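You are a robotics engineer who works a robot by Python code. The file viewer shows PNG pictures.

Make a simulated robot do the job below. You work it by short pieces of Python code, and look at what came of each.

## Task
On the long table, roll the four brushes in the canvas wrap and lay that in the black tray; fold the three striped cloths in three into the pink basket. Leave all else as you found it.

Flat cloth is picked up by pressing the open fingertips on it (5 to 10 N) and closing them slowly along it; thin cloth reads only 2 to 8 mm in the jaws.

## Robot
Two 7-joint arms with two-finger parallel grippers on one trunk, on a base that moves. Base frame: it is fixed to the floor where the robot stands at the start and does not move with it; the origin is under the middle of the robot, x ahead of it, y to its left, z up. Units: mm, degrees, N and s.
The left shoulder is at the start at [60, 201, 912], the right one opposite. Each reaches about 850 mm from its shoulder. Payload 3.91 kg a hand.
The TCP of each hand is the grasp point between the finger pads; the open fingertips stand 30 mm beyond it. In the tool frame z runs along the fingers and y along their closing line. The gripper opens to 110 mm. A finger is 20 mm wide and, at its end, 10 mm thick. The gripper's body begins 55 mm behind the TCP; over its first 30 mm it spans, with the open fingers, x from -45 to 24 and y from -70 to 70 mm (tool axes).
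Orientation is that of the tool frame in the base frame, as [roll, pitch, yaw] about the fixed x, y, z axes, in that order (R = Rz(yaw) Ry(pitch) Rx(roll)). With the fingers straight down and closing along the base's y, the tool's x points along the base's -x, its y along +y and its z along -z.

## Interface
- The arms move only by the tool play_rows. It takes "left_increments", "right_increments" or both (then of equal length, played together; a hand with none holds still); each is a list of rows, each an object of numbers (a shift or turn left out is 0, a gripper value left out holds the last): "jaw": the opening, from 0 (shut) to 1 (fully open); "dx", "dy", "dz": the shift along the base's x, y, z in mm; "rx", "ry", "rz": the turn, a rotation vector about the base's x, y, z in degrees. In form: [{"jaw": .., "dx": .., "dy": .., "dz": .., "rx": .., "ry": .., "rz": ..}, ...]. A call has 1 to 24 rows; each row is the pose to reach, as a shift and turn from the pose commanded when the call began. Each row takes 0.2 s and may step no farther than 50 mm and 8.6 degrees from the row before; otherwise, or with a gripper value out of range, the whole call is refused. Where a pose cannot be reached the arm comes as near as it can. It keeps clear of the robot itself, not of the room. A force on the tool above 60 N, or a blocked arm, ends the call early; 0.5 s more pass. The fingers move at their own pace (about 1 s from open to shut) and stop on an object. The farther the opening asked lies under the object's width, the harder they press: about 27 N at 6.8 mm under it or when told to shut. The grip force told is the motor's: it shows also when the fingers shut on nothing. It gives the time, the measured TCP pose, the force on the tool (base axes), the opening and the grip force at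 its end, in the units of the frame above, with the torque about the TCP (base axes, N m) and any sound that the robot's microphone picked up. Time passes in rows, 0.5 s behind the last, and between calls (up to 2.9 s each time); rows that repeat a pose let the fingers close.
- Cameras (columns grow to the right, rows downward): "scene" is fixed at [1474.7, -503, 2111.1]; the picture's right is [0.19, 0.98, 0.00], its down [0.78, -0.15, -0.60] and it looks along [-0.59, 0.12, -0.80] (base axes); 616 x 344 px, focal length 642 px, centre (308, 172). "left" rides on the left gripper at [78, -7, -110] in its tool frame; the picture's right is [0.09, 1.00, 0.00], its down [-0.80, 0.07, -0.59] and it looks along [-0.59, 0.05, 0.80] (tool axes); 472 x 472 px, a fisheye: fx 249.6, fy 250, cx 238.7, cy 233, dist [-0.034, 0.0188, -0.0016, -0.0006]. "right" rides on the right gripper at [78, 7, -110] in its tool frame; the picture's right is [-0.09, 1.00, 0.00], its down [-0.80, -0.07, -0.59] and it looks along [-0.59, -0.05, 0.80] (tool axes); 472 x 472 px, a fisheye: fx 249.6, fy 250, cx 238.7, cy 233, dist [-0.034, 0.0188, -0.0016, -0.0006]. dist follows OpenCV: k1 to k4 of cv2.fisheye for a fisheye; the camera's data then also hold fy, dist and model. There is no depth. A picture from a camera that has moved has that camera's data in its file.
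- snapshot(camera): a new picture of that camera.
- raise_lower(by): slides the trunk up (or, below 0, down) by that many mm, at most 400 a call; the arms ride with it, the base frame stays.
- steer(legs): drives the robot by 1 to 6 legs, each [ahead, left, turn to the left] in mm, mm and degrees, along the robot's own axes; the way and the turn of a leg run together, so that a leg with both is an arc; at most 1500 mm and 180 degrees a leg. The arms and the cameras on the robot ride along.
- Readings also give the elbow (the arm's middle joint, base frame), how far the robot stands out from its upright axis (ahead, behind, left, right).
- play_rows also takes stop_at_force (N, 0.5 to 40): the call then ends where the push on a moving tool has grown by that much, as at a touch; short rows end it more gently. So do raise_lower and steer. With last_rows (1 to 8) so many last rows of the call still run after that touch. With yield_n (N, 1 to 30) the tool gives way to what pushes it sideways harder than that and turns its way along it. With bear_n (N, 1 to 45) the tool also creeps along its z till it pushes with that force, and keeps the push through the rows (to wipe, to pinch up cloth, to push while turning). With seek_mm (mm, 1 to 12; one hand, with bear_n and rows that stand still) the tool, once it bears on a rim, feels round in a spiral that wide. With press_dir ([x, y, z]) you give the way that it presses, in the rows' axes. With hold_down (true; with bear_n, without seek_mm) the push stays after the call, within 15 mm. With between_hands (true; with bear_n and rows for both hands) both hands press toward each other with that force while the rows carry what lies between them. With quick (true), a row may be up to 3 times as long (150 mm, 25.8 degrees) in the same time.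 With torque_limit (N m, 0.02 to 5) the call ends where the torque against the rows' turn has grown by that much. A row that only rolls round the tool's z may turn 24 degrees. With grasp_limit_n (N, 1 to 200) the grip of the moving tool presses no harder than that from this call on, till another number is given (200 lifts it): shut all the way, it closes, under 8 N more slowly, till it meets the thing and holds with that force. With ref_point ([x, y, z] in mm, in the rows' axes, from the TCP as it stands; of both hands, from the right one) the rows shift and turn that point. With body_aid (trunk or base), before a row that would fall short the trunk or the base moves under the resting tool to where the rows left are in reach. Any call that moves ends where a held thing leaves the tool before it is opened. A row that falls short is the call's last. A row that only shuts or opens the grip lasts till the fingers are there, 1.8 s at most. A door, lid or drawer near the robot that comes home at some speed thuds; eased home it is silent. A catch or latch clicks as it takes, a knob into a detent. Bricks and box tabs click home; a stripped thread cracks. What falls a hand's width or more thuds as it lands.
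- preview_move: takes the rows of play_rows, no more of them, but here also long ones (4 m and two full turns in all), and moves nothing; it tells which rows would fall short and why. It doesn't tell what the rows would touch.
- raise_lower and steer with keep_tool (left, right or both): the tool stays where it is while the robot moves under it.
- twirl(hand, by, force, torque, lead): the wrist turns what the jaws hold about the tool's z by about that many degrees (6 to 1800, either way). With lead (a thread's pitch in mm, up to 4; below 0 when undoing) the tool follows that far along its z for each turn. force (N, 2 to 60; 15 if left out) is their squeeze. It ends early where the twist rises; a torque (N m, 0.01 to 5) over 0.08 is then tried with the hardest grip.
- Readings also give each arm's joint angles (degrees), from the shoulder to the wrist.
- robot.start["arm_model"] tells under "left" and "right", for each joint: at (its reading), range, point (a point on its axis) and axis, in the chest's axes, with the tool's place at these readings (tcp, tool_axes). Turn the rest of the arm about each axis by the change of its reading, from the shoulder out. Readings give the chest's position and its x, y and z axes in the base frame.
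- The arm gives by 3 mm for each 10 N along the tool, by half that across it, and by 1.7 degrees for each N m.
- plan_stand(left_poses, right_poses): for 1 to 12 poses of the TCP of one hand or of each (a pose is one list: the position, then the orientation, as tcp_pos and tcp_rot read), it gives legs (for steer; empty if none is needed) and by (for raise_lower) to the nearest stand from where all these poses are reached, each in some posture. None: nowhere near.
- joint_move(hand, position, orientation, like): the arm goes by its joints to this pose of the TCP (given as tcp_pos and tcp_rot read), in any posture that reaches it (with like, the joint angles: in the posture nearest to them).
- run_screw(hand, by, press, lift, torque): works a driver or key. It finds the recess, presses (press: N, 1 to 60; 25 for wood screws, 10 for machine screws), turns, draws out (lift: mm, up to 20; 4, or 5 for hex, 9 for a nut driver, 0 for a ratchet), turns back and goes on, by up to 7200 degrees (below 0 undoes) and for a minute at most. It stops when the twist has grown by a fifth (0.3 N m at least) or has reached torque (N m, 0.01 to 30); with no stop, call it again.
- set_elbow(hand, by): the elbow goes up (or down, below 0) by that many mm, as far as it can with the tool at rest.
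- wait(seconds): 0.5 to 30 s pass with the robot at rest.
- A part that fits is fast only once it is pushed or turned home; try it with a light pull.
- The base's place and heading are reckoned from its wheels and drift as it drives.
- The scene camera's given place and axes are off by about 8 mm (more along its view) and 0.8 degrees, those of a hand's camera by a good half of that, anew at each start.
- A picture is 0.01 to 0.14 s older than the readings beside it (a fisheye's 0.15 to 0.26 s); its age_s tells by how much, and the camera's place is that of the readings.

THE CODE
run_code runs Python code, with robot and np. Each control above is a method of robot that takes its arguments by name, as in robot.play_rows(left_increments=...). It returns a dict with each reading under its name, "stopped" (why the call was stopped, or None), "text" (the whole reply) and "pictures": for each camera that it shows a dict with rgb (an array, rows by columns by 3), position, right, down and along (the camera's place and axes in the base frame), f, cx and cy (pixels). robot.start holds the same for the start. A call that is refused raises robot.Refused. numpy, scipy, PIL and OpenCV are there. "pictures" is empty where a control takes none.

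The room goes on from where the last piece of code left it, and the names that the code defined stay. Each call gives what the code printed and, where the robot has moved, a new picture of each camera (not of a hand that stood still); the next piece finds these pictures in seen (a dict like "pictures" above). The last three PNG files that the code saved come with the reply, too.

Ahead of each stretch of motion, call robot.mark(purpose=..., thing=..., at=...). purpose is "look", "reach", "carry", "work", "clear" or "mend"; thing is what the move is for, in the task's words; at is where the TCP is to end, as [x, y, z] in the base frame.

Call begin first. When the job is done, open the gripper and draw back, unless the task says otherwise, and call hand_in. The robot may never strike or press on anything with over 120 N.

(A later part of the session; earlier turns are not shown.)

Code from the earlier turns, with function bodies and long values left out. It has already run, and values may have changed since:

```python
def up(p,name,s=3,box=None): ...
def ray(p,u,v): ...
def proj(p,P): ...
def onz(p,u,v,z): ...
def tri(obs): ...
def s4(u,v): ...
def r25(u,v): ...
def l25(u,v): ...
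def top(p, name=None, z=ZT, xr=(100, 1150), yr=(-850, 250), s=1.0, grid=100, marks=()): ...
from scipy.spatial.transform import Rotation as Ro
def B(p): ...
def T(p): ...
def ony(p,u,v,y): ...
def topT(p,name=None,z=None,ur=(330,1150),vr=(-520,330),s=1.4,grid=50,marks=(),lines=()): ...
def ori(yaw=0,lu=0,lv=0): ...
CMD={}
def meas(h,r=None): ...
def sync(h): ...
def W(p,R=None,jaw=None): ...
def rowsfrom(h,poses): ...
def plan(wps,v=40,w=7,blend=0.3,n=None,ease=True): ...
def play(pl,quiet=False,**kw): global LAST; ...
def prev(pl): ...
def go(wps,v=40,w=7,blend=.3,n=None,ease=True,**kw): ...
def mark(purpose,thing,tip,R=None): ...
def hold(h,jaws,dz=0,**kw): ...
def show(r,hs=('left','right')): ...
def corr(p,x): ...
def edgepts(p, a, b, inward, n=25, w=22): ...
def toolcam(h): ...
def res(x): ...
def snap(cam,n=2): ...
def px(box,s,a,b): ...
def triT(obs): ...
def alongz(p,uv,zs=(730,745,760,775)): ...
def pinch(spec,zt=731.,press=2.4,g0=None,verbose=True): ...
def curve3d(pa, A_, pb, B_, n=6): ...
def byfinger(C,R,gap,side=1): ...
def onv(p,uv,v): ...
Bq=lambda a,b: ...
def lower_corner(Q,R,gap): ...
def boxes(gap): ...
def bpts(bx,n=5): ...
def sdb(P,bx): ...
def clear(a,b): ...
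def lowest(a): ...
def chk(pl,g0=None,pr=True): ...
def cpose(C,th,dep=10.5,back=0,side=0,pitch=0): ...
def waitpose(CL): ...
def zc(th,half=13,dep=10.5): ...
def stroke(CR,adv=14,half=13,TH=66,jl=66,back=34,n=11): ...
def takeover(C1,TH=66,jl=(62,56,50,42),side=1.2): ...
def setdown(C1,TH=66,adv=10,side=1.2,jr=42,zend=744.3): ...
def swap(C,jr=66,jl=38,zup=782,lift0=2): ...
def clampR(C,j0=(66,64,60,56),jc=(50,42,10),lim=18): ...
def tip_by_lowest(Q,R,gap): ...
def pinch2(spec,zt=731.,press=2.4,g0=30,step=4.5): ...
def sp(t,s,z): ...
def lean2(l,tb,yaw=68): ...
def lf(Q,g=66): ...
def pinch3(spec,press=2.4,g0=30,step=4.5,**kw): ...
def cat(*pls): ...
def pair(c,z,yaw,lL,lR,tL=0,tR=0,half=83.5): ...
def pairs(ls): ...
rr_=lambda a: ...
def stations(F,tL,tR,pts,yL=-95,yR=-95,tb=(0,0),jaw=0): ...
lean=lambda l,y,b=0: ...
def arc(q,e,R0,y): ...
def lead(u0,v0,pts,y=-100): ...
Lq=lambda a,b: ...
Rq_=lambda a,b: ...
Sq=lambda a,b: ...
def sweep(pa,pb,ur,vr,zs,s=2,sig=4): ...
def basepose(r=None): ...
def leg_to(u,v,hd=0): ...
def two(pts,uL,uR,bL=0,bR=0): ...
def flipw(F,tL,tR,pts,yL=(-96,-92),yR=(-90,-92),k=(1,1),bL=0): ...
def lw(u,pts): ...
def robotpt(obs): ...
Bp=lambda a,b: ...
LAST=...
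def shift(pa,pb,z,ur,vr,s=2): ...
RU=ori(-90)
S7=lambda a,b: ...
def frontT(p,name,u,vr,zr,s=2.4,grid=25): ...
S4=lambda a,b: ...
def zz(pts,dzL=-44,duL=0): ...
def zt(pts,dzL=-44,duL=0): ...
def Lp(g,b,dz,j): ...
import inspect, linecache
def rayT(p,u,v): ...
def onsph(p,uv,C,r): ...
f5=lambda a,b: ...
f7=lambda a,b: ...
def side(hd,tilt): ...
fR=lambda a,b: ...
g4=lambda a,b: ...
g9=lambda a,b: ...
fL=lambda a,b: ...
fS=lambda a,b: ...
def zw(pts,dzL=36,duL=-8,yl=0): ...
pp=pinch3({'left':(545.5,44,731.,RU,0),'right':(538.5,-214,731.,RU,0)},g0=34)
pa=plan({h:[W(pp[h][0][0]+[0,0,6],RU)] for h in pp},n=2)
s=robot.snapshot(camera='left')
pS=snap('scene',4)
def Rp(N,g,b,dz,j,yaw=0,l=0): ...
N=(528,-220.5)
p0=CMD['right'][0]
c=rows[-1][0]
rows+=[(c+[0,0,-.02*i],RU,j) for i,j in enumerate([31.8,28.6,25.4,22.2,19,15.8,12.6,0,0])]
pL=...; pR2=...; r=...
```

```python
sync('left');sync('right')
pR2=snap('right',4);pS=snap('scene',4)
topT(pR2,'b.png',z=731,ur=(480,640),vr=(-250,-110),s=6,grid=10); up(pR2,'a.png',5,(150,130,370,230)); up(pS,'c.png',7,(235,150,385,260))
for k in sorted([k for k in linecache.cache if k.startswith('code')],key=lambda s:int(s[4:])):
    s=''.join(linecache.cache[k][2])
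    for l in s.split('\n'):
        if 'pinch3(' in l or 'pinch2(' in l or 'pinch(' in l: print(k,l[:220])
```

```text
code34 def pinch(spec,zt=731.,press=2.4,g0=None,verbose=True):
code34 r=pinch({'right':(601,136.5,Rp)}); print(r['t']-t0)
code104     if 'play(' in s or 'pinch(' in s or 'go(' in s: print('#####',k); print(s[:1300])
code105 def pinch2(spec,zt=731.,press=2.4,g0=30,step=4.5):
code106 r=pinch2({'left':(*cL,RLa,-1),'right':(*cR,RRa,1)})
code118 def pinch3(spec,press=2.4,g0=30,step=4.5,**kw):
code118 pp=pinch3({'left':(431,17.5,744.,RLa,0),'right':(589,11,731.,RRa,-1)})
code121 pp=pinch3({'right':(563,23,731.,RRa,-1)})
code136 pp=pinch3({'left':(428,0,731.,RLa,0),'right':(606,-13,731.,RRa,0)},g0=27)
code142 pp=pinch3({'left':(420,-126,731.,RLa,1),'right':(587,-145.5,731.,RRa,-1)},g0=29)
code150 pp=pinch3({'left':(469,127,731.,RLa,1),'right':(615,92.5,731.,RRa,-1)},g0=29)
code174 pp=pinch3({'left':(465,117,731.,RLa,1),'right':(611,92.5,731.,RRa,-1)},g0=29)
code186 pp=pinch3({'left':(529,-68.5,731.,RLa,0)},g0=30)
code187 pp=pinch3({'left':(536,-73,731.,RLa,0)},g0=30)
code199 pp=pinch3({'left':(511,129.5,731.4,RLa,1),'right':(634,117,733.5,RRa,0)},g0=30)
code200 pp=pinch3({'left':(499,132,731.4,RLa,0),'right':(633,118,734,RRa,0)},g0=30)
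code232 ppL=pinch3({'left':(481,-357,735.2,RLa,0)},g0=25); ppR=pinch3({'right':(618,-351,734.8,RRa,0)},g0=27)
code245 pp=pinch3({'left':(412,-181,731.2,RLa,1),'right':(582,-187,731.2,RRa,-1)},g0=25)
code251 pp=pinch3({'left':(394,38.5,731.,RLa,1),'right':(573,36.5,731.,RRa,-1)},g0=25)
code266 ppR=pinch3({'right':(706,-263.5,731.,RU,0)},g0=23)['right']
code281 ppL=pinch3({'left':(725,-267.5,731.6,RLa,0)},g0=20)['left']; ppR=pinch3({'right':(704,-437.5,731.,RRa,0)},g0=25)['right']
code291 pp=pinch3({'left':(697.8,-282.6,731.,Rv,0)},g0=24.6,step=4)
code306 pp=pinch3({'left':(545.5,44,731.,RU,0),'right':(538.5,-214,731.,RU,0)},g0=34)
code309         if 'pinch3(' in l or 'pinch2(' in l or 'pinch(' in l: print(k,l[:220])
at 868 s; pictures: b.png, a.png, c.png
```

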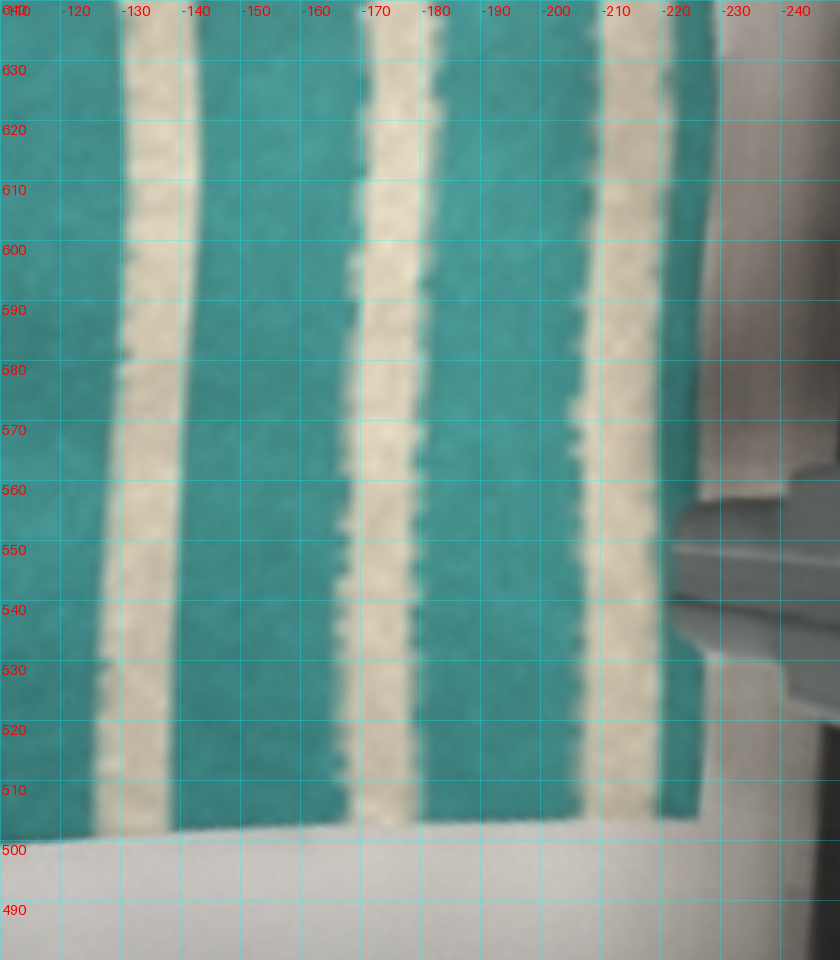

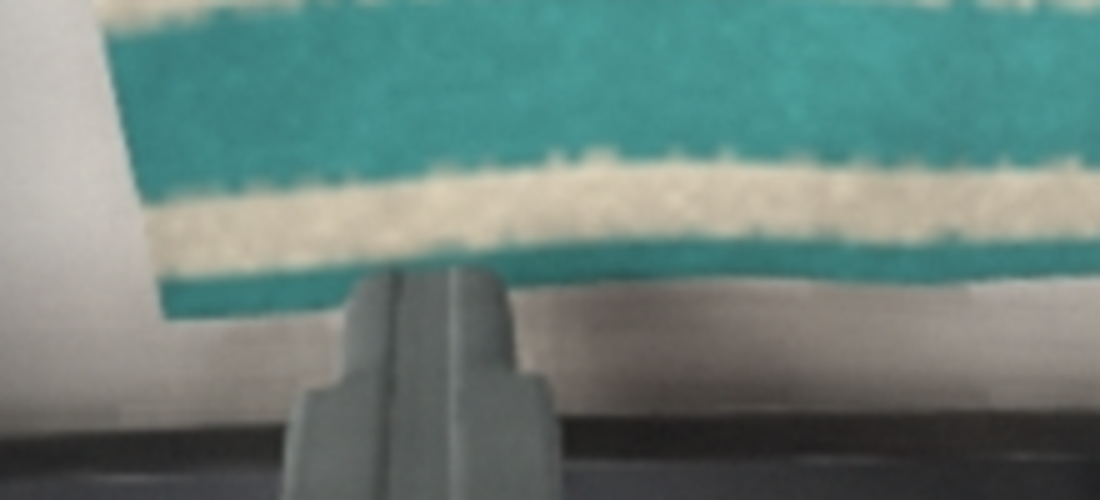

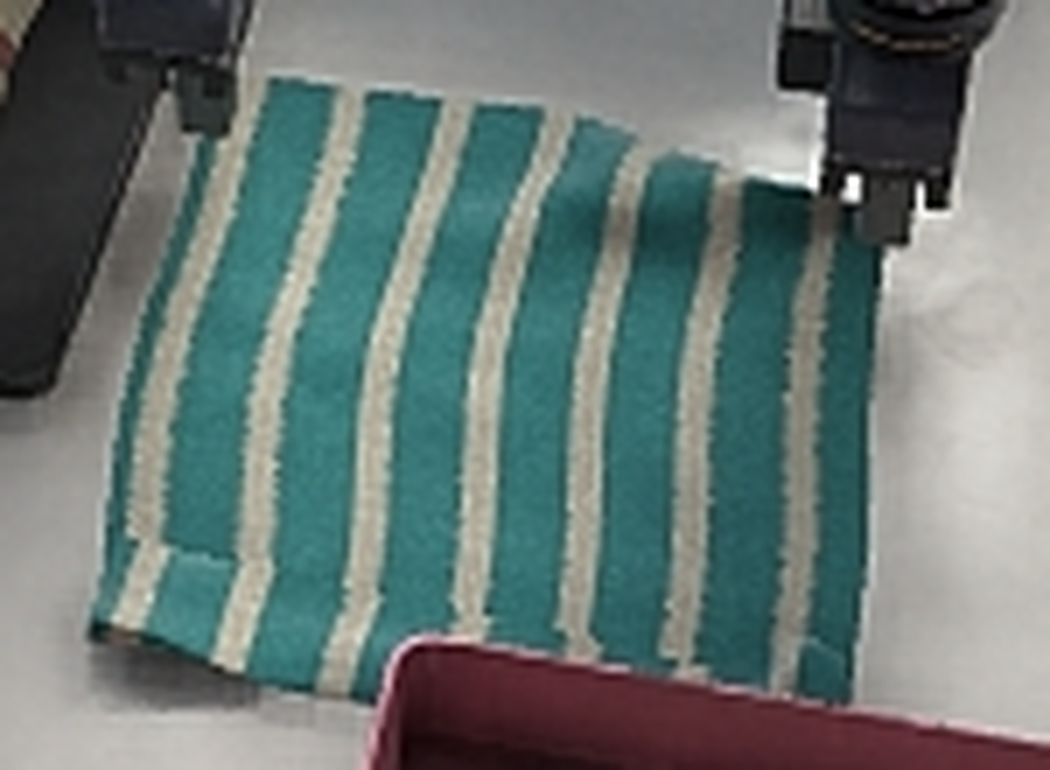

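```python
pp=pinch3({'right':(532.5,-219,731.,RU,0)},g0=48,press=2.1,step=5)
pa={'right':[(np.array([541,-218.6,751.]),RU,48),(np.array([534,-219,744.]),RU,48),(np.array([532.5,-219,738.]),RU,48)]}
pp['right'].append((pp['right'][-1][0],RU,0))
r=prev(cat(pa,pp))
if 'every row' in r['text']:
    mark('mend','teal striped cloth',(532.5,-219,731),RU)
    r=play(cat(pa,pp))
    if min(r['left_finger_gap'],r['right_finger_gap'])>1.0 and r['right_grasp_force']>15:
        mark('carry','teal striped cloth',(560,-212,800),RU)
        pl=plan({'left':[W([548,40,770],RU,0),W([562,38,800],RU,0)],'right':[W([536,-217,760],RU,0),W([560,-212,800],RU,0)]},v=16,w=6,blend=.25)
        r=play(pl)
    pL=snap('left',1);pR2=snap('right',1)
    up(pL,'a.png',4,(130,80,350,280)); up(pR2,'b.png',4,(130,80,350,280))
```

```text
preview 16 rows: every row is in reach
L tip [546.5  41.2 756.3] lean [ 0.1 -0.2] F [-0.2  0.3  0. ] gap 2.2 g 27.0 j [16, 59, 27, 118, -85, 44, -8]
R tip [ 533.5 -218.   731.5] lean [ 0.1 -0.2] F [ 1.6 -0.9  7.4] gap 3.2 g 3.5 j [-19, 59, -17, 120, -48, 7, 148]
  | stops so far: 1
at 877 s; pictures: scene, right, a.png, b.png
```

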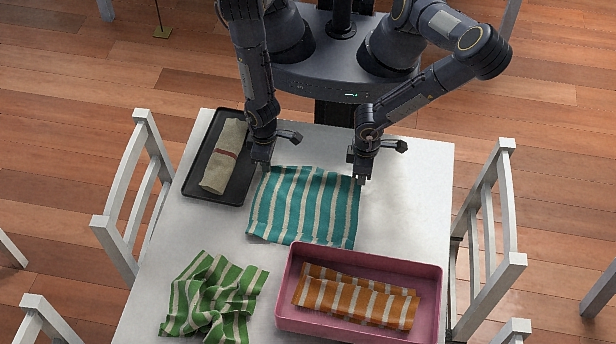

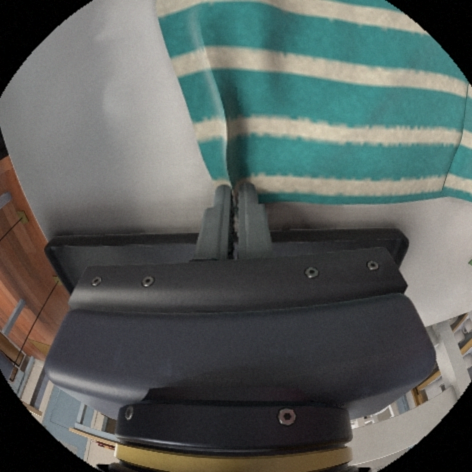

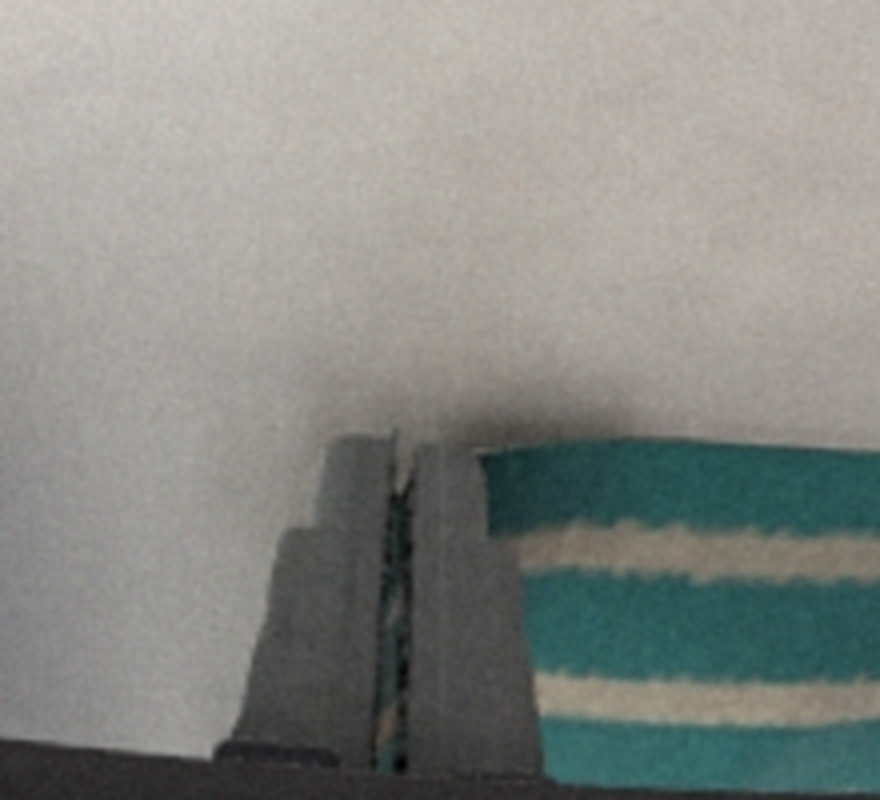

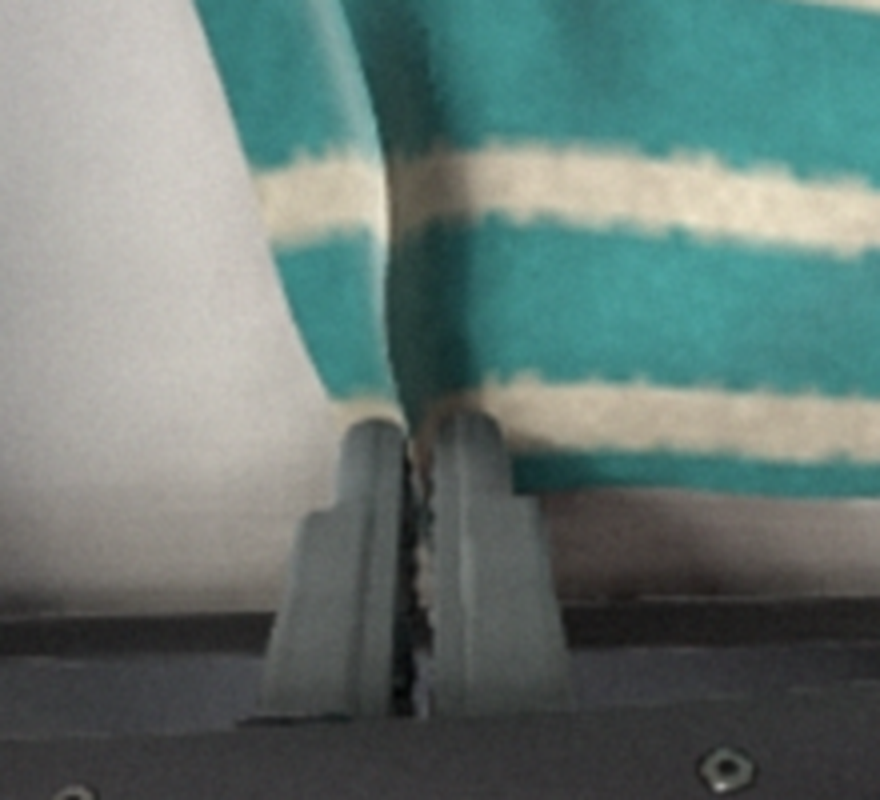

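```python
mark('carry','teal striped cloth',(560,-208,800),RU)
pl=plan({'left':[W([548,39,770],RU,0),W([564,36,805],RU,0)],'right':[W([536,-216,760],RU,0),W([560,-206,805],RU,0)]},v=15,w=6,blend=.25)
r=play(pl)
pL=snap('left',1);pR2=snap('right',1);pS=snap('scene',2)
up(pL,'a.png',4,(130,80,350,280)); up(pR2,'b.png',4,(130,60,350,260)); up(pS,'c.png',7,(235,130,385,260))
```

```text
L tip [563.7  36.3 805. ] lean [ 0.1 -0.2] F [-0.1  0.3 -0.3] gap 2.2 g 26.9 j [16, 53, 33, 117, -74, 49, -17]
R tip [ 559.9 -205.6  805.2] lean [ 0.3 -0.1] F [ 0.1  0.  -0.6] gap 2.9 g 3.1 j [-12, 46, -3, 118, -43, 26, 141]
  | stops so far: 1
at 879 s; pictures: scene, right, left, a.png, b.png, c.png
```

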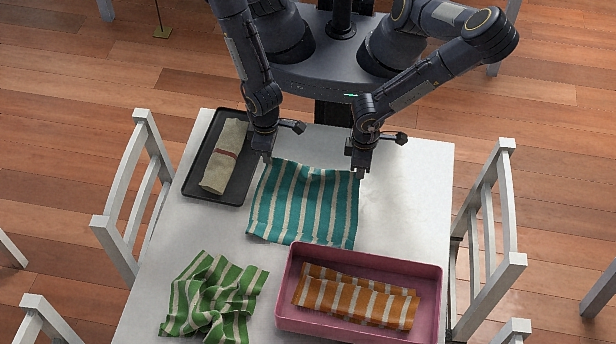

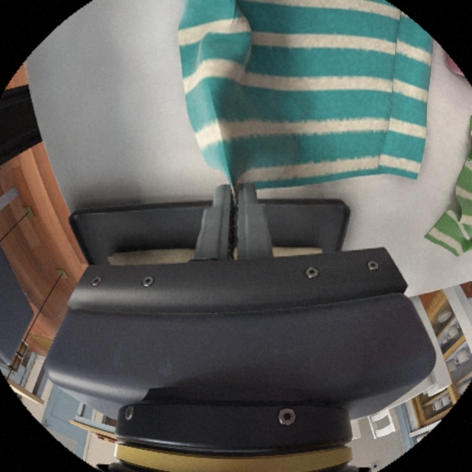

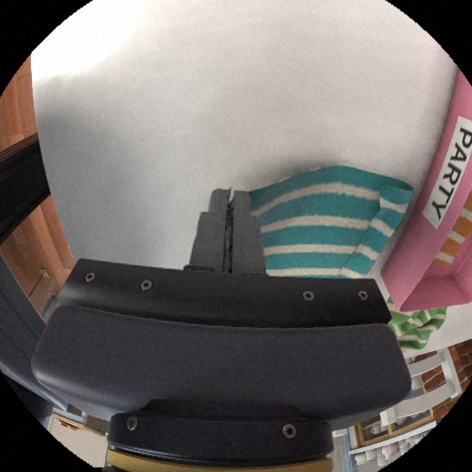

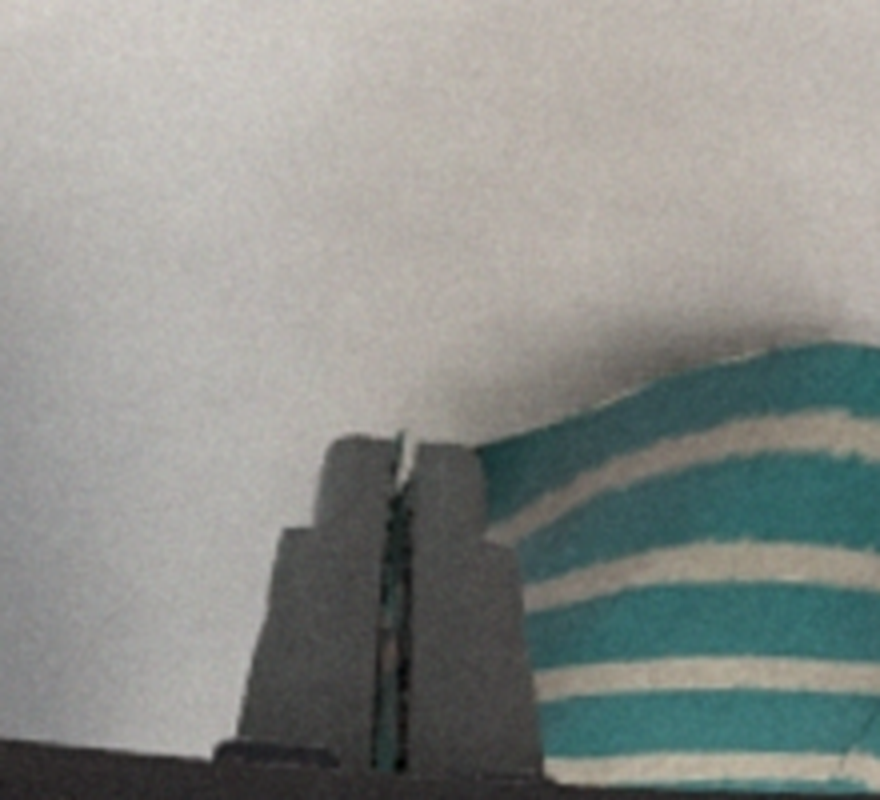

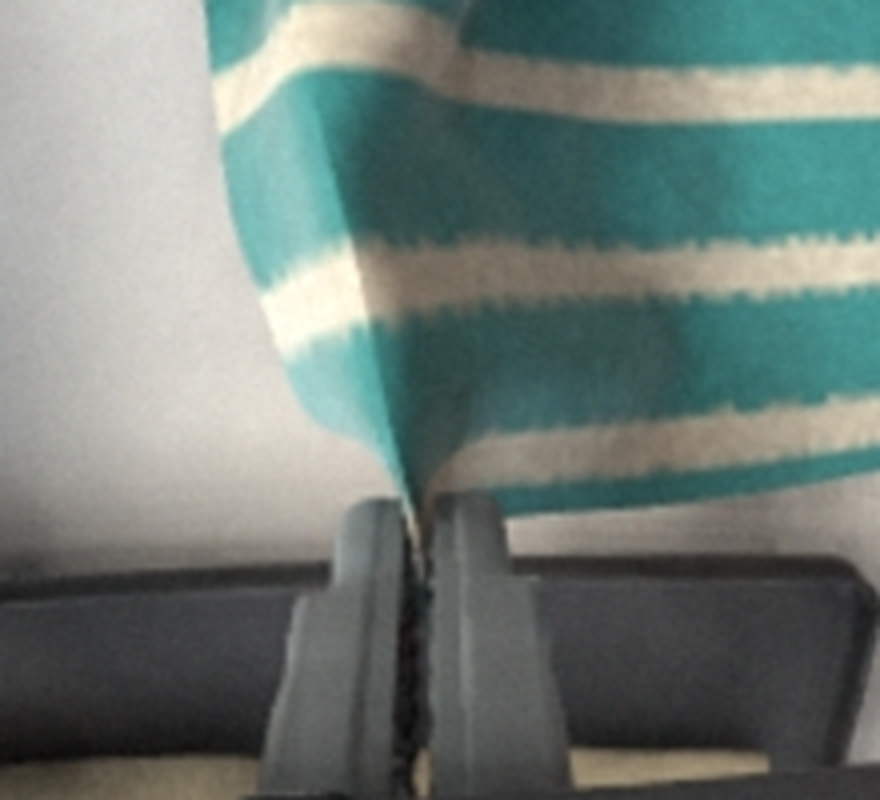

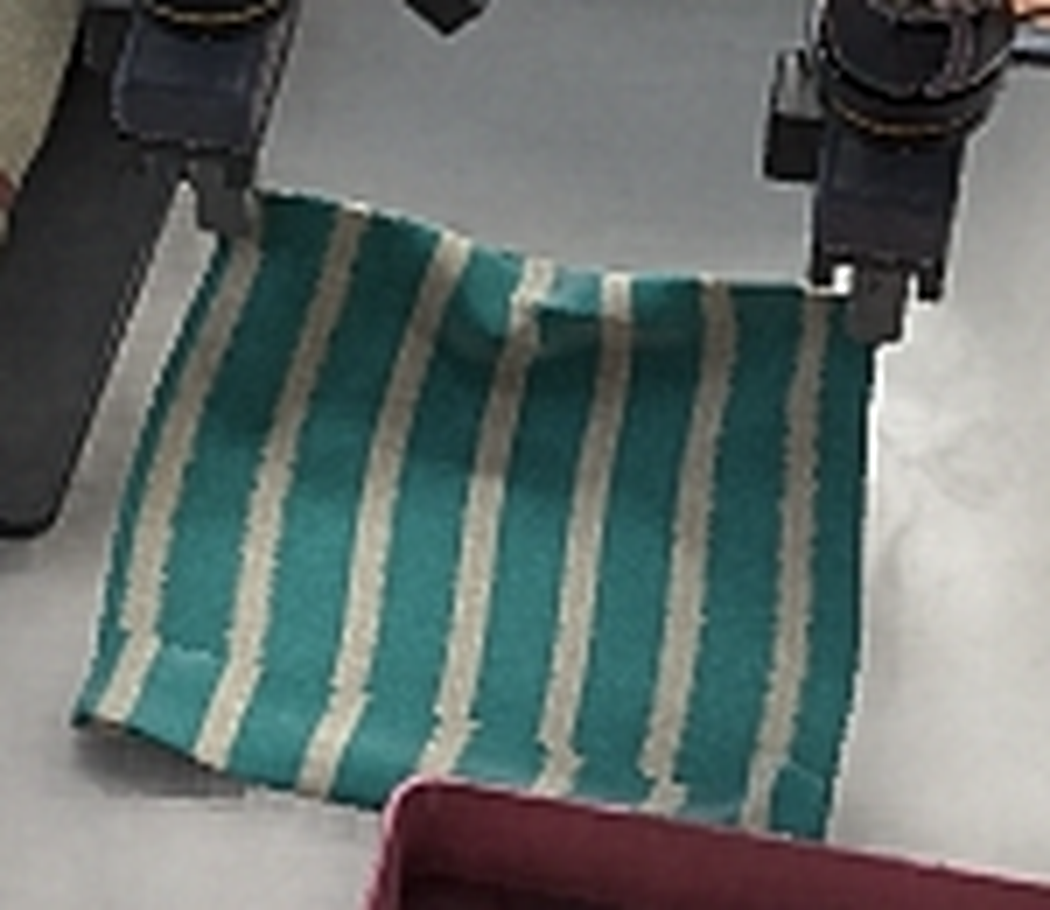

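```python
mark('carry','teal striped cloth',(640,-170,1030),lean(0,-90,8))
pl=plan({'left':[W([590,52,900],lean(0,-90,2),0),W([640,84,1030],lean(0,-90,8),0)],'right':[W([588,-198,900],lean(0,-90,2),0),W([640,-170,1030],lean(0,-90,8),0)]},v=24,w=6,blend=.4)
pl={h:[(p,R_,0) for p,R_,j in pl[h]] for h in pl}
r=prev(pl)
if 'every row' in r['text']: r=play(pl,grasp_limit_n=200)
pL=snap('left',1);pR2=snap('right',1);pS=snap('scene',3)
up(pL,'a.png',2); up(pR2,'b.png',2); frontT(pS,'c.png',650,(-230,150),(700,1080))
```

```text
preview 12 rows: every row is in reach
L tip [ 639.8   84.6 1030.2] lean [-7.9  0. ] F [0.5 0.2 0. ] gap 2.2 g 27.3 j [24, 28, 52, 101, -47, 70, -47]
R tip [ 640.2 -169.2 1030.2] lean [-7.8 -0.1] F [ 0.2 -0.2 -0.6] gap 2.9 g 3.3 j [-17, 26, 9, 98, -29, 61, 130]
  | stops so far: 1
at 883 s; pictures: scene, right, left, a.png, b.png, c.png
```

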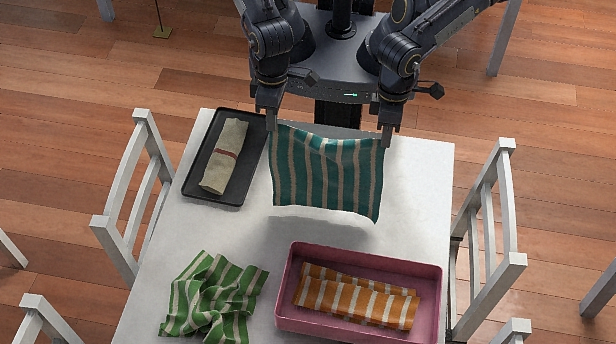

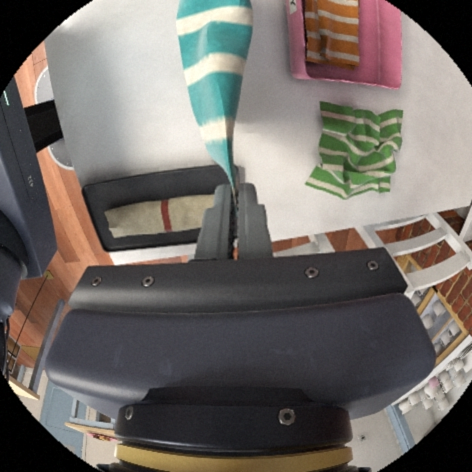

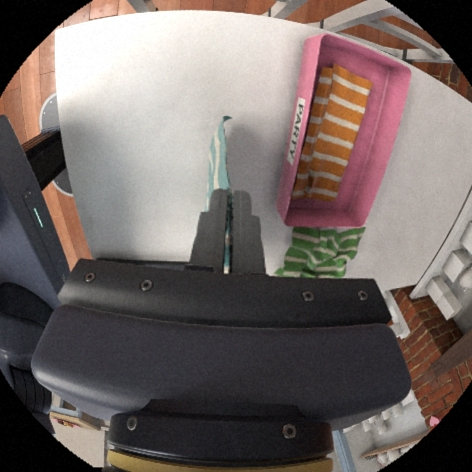

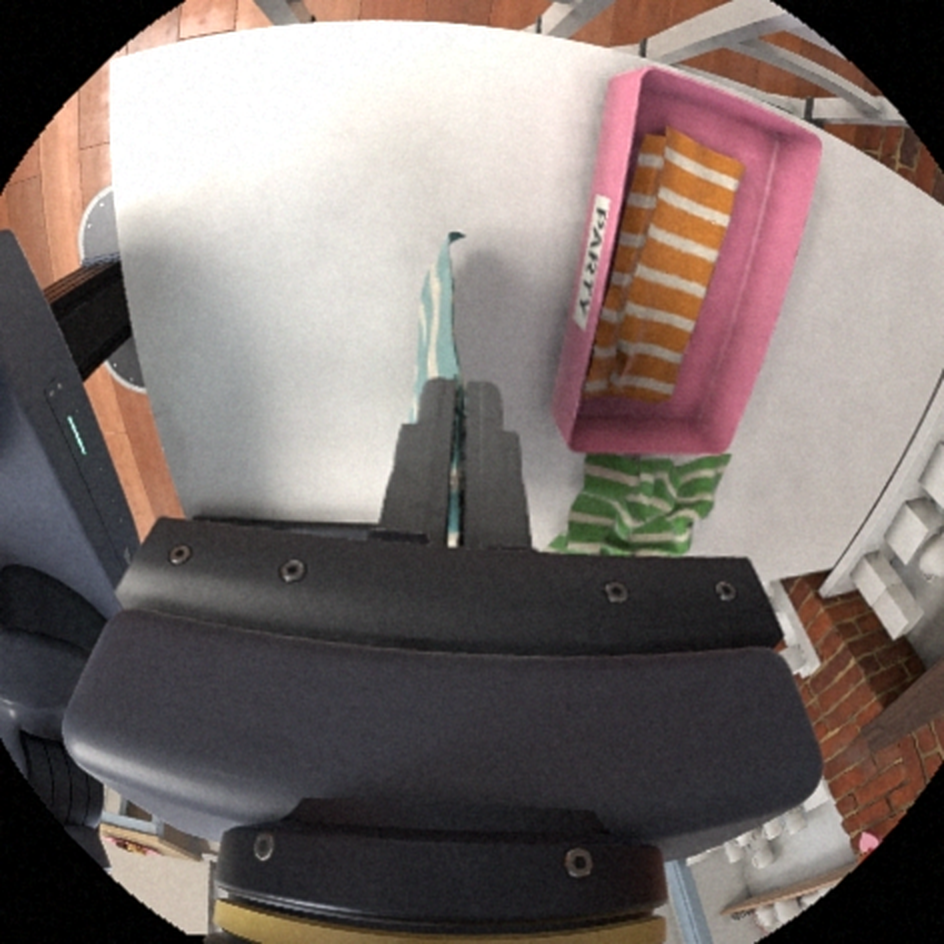

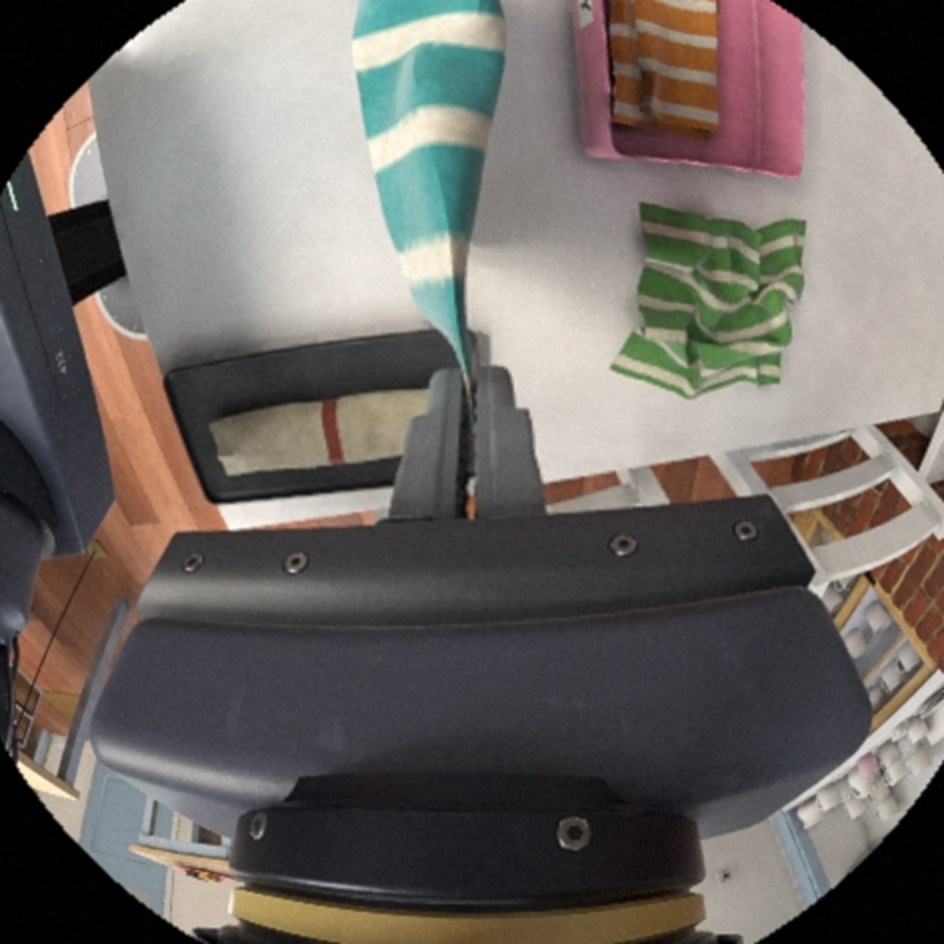

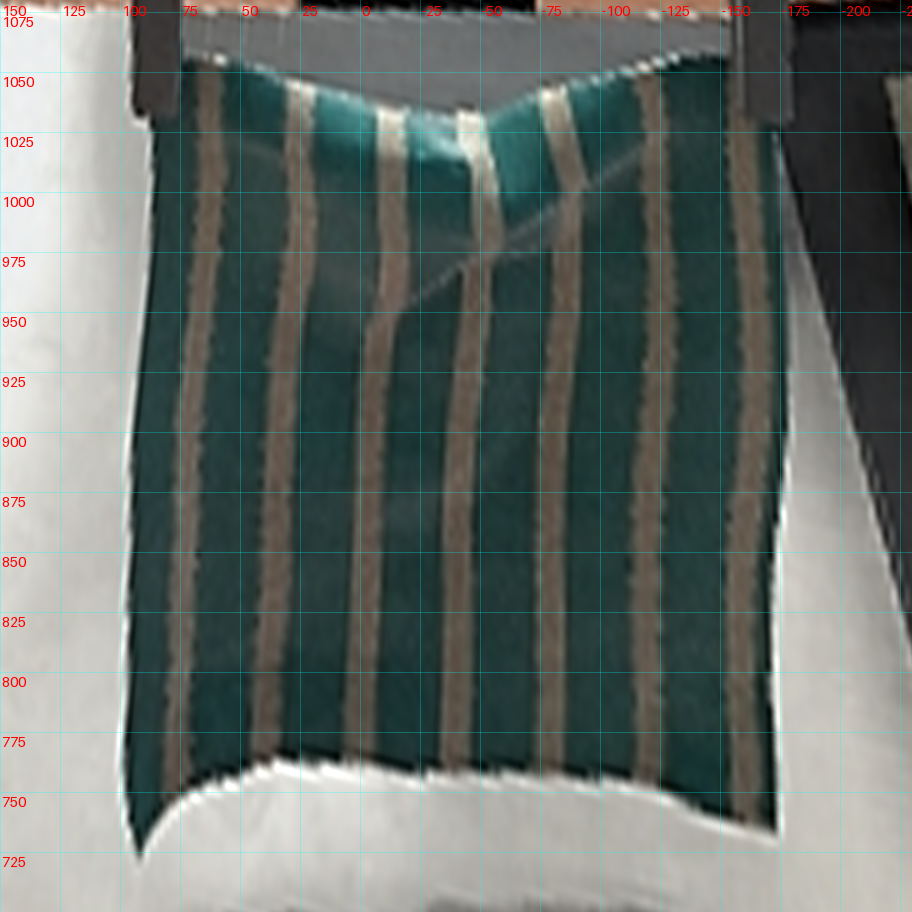

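```python
pL=snap('left',2);pS=snap('scene',4)
up(pL,'a.png',8,(190,95,260,200)); up(pS,'b.png',7,(255,115,395,240))
```

```text
at 883 s; pictures: a.png, b.png
```

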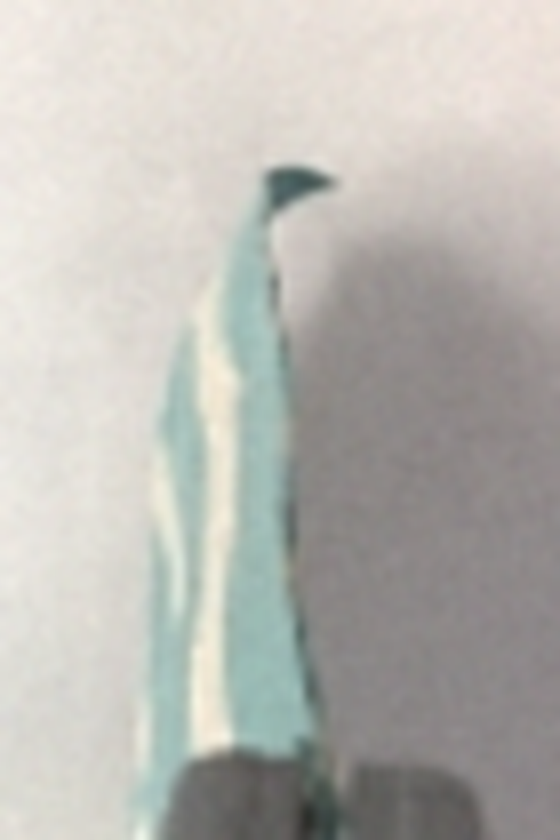

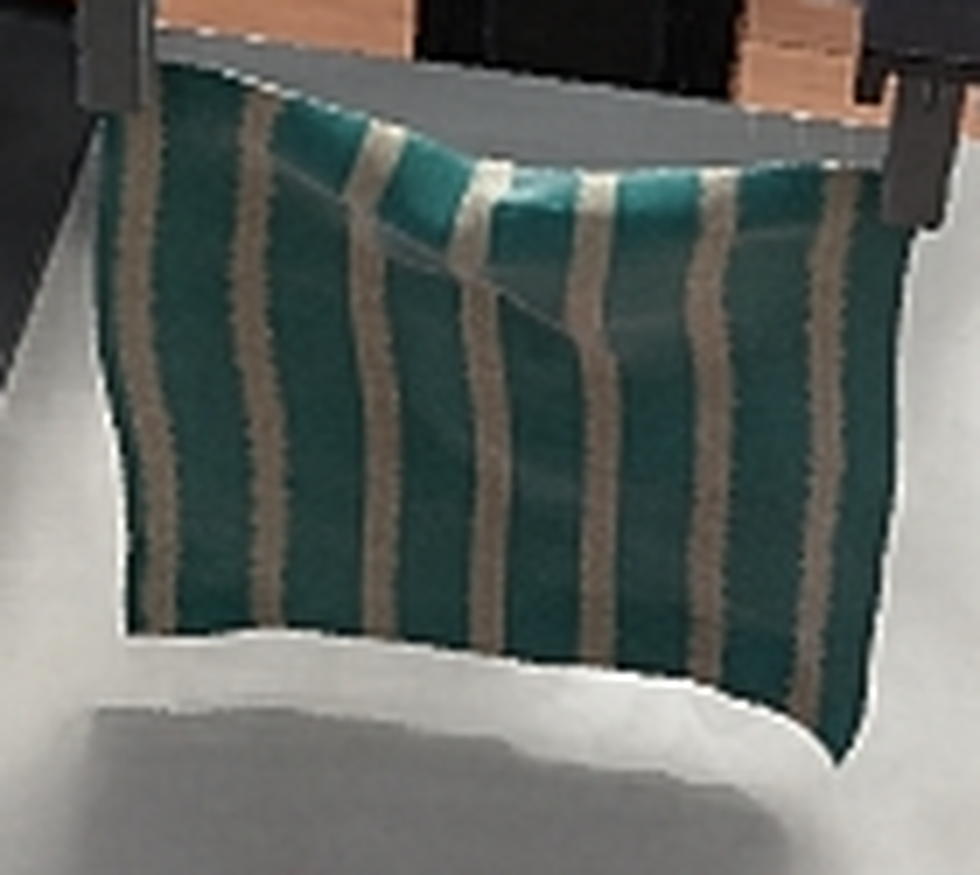

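```python
fL=lambda a,b:(190+a/8-.44,95+b/8-.44); fS=lambda a,b:(255+a/7-.43,115+b/7-.43)
for nm,a,b in (('BL',(340,182),(838,768)),('bulge',(268,175),(866,700)),('s1',(208,285),(805,722)),('s2',(160,445),(705,682))):
    print(nm,triT([(pL,fL(*a)),(pS,fS(*b))]))
vL,vR=208,-48
def zt(pts,dzL=0,duL=0):
    w={'left':[],'right':[]}
    for u,z,b in pts:
        w['left'].append(W([u+duL,vL,z+dzL],lean(0,-90,b),0)); w['right'].append(W([u,vR,z],lean(0,-90,b+1),0))
    return w
pl=plan({'left':[W([700,125,1085],lean(0,-90,14),0),W([830,200,1098],lean(0,-90,24),0),W([912,vL,1090],lean(0,-90,29),0),W([922,vL,1050],lean(0,-90,29),0)],
         'right':[W([700,-130,1085],lean(0,-90,14),0),W([830,-56,1098],lean(0,-90,24),0),W([912,vR,1090],lean(0,-90,30),0),W([922,vR,1050],lean(0,-90,30),0)]},v=22,w=6,blend=.5)
o=chk(pl,pr=False); print(o.min(0),len(pl['left'])); r=prev(pl)
topT(pS,'a.png',z=745,ur=(780,970),vr=(-100,260),s=3,grid=20)
```

```text
BL (array([674.7,  91.9, 759.7]), [0.4, 0.4])
bulge (array([657.9,  97.2, 780.8]), [1.2, 1.2])
s1 (array([651.3,  72.6, 754.4]), [6.2, 6.2])
s2 (array([643.1,  35.9, 757.7]), [5.2, 5.2])
[ 109.12542565 1035.20935222 1035.15609361] 19
preview 19 rows: every row is in reach
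at 883 s; pictures: scene, a.png
```

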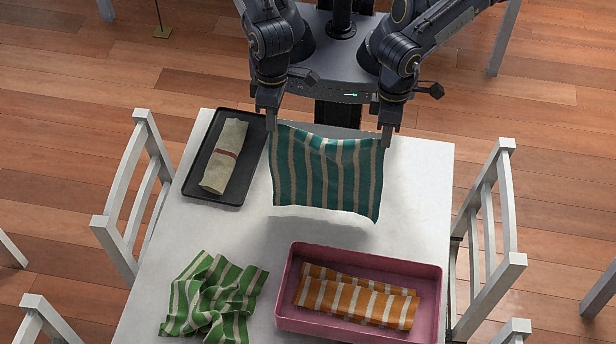

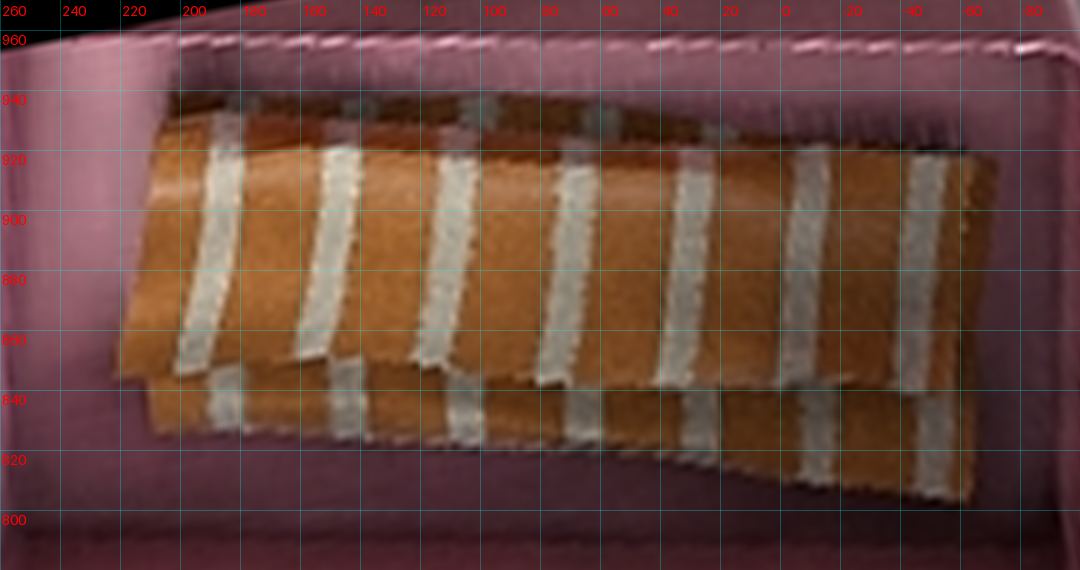

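```python
mark('carry','teal striped cloth',(922,vR,1050),lean(0,-90,30))
r=play(pl)
pL=snap('left',1);pR2=snap('right',1);pS=snap('scene',3)
up(pL,'a.png',2); up(pR2,'b.png',2); up(pS,'c.png',4,(230,120,500,344))
```

```text
L tip [ 921.9  208.2 1050.1] lean [-29.    0.2] F [ 1.3 -0.   0.6] gap 2.2 g 26.9 j [18, 55, 46, 44, -62, 66, -78]
R tip [ 921.7  -48.5 1049.6] lean [-29.9  -0. ] F [ 0.2  0.1 -0.7] gap 2.9 g 3.5 j [-25, 71, 6, 24, -38, 68, 120]
  | stops so far: 1
at 888 s; pictures: scene, right, left, a.png, b.png, c.png
```

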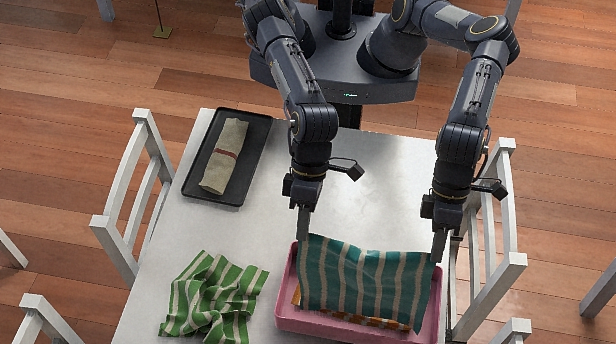

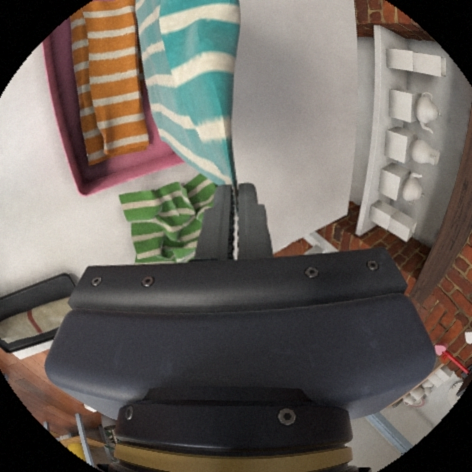

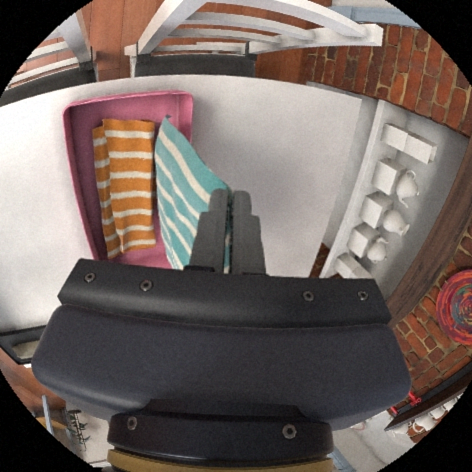

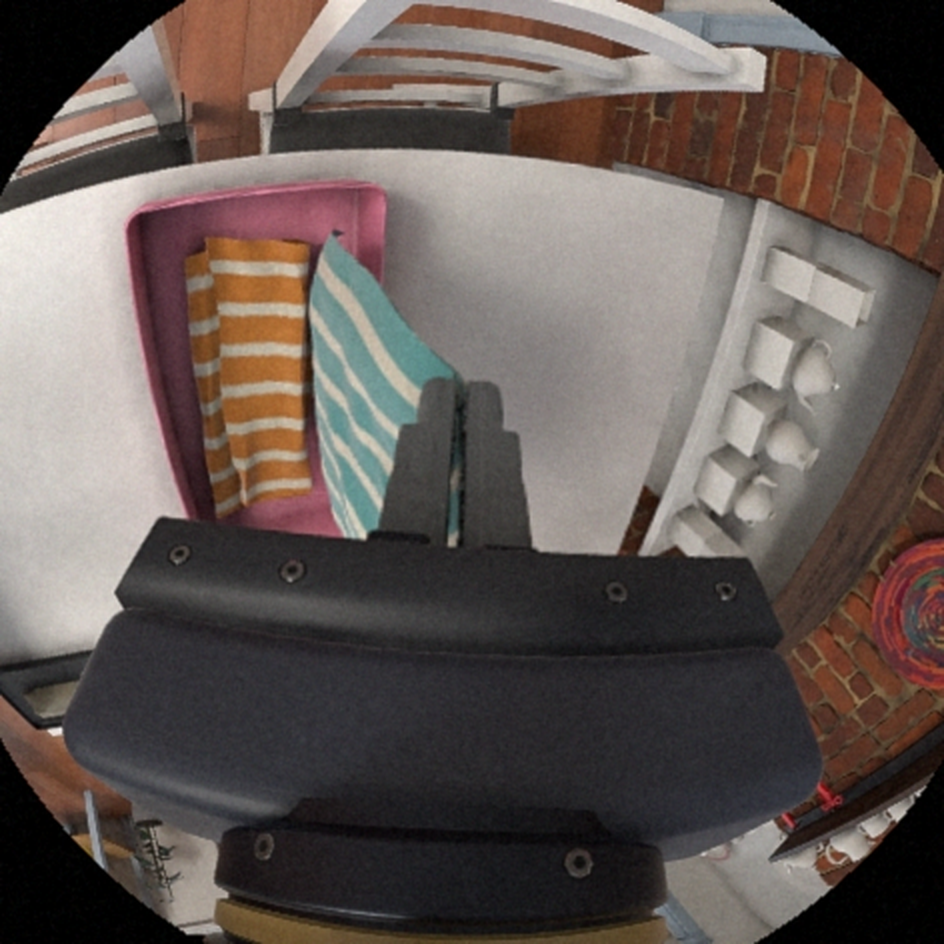

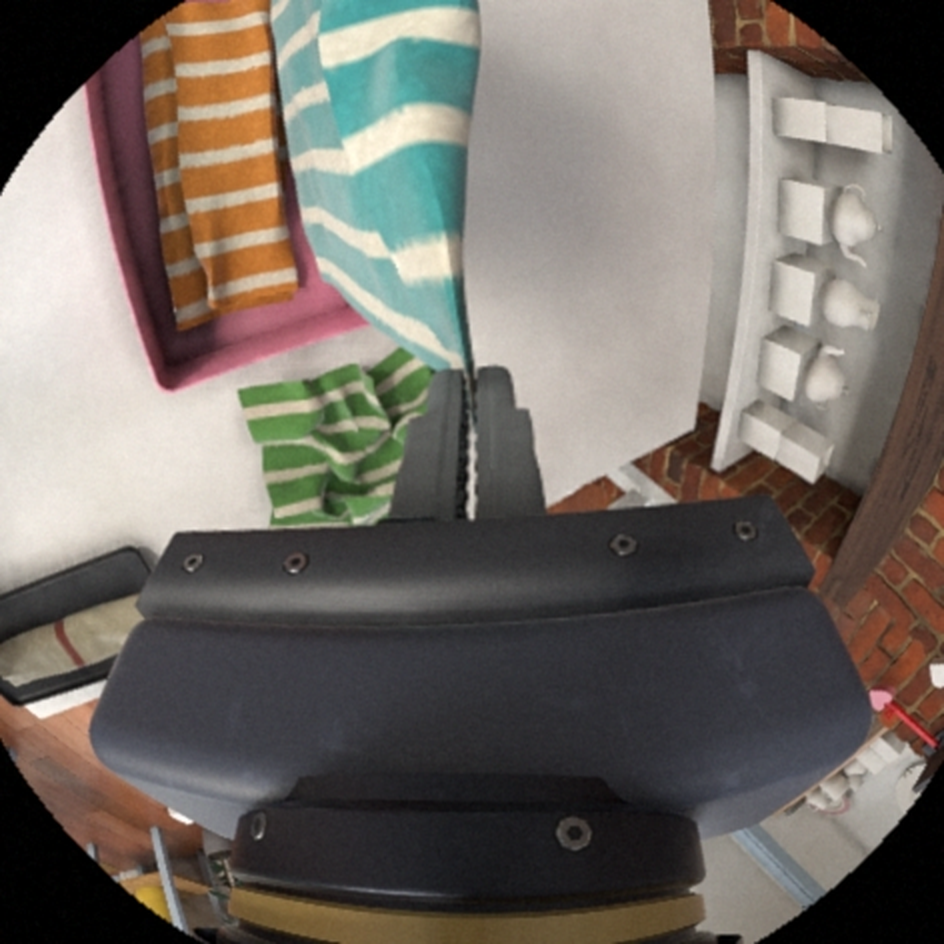

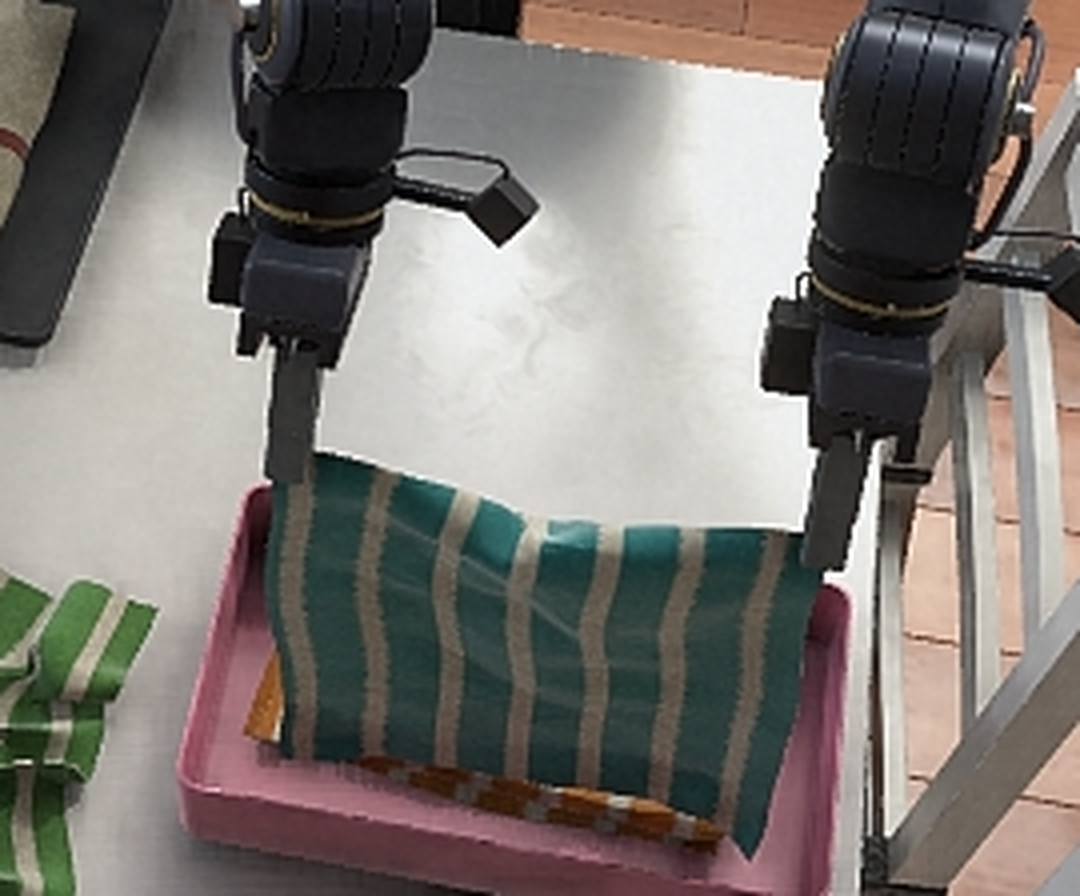

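```python
pL=snap('left',2);pR2=snap('right',2);pS=snap('scene',4)
up(pL,'a.png',6,(80,100,220,280)); up(pR2,'b.png',5,(60,0,240,190)); up(pS,'c.png',7,(280,260,440,344))
```

```text
at 888 s; pictures: a.png, b.png, c.png
```

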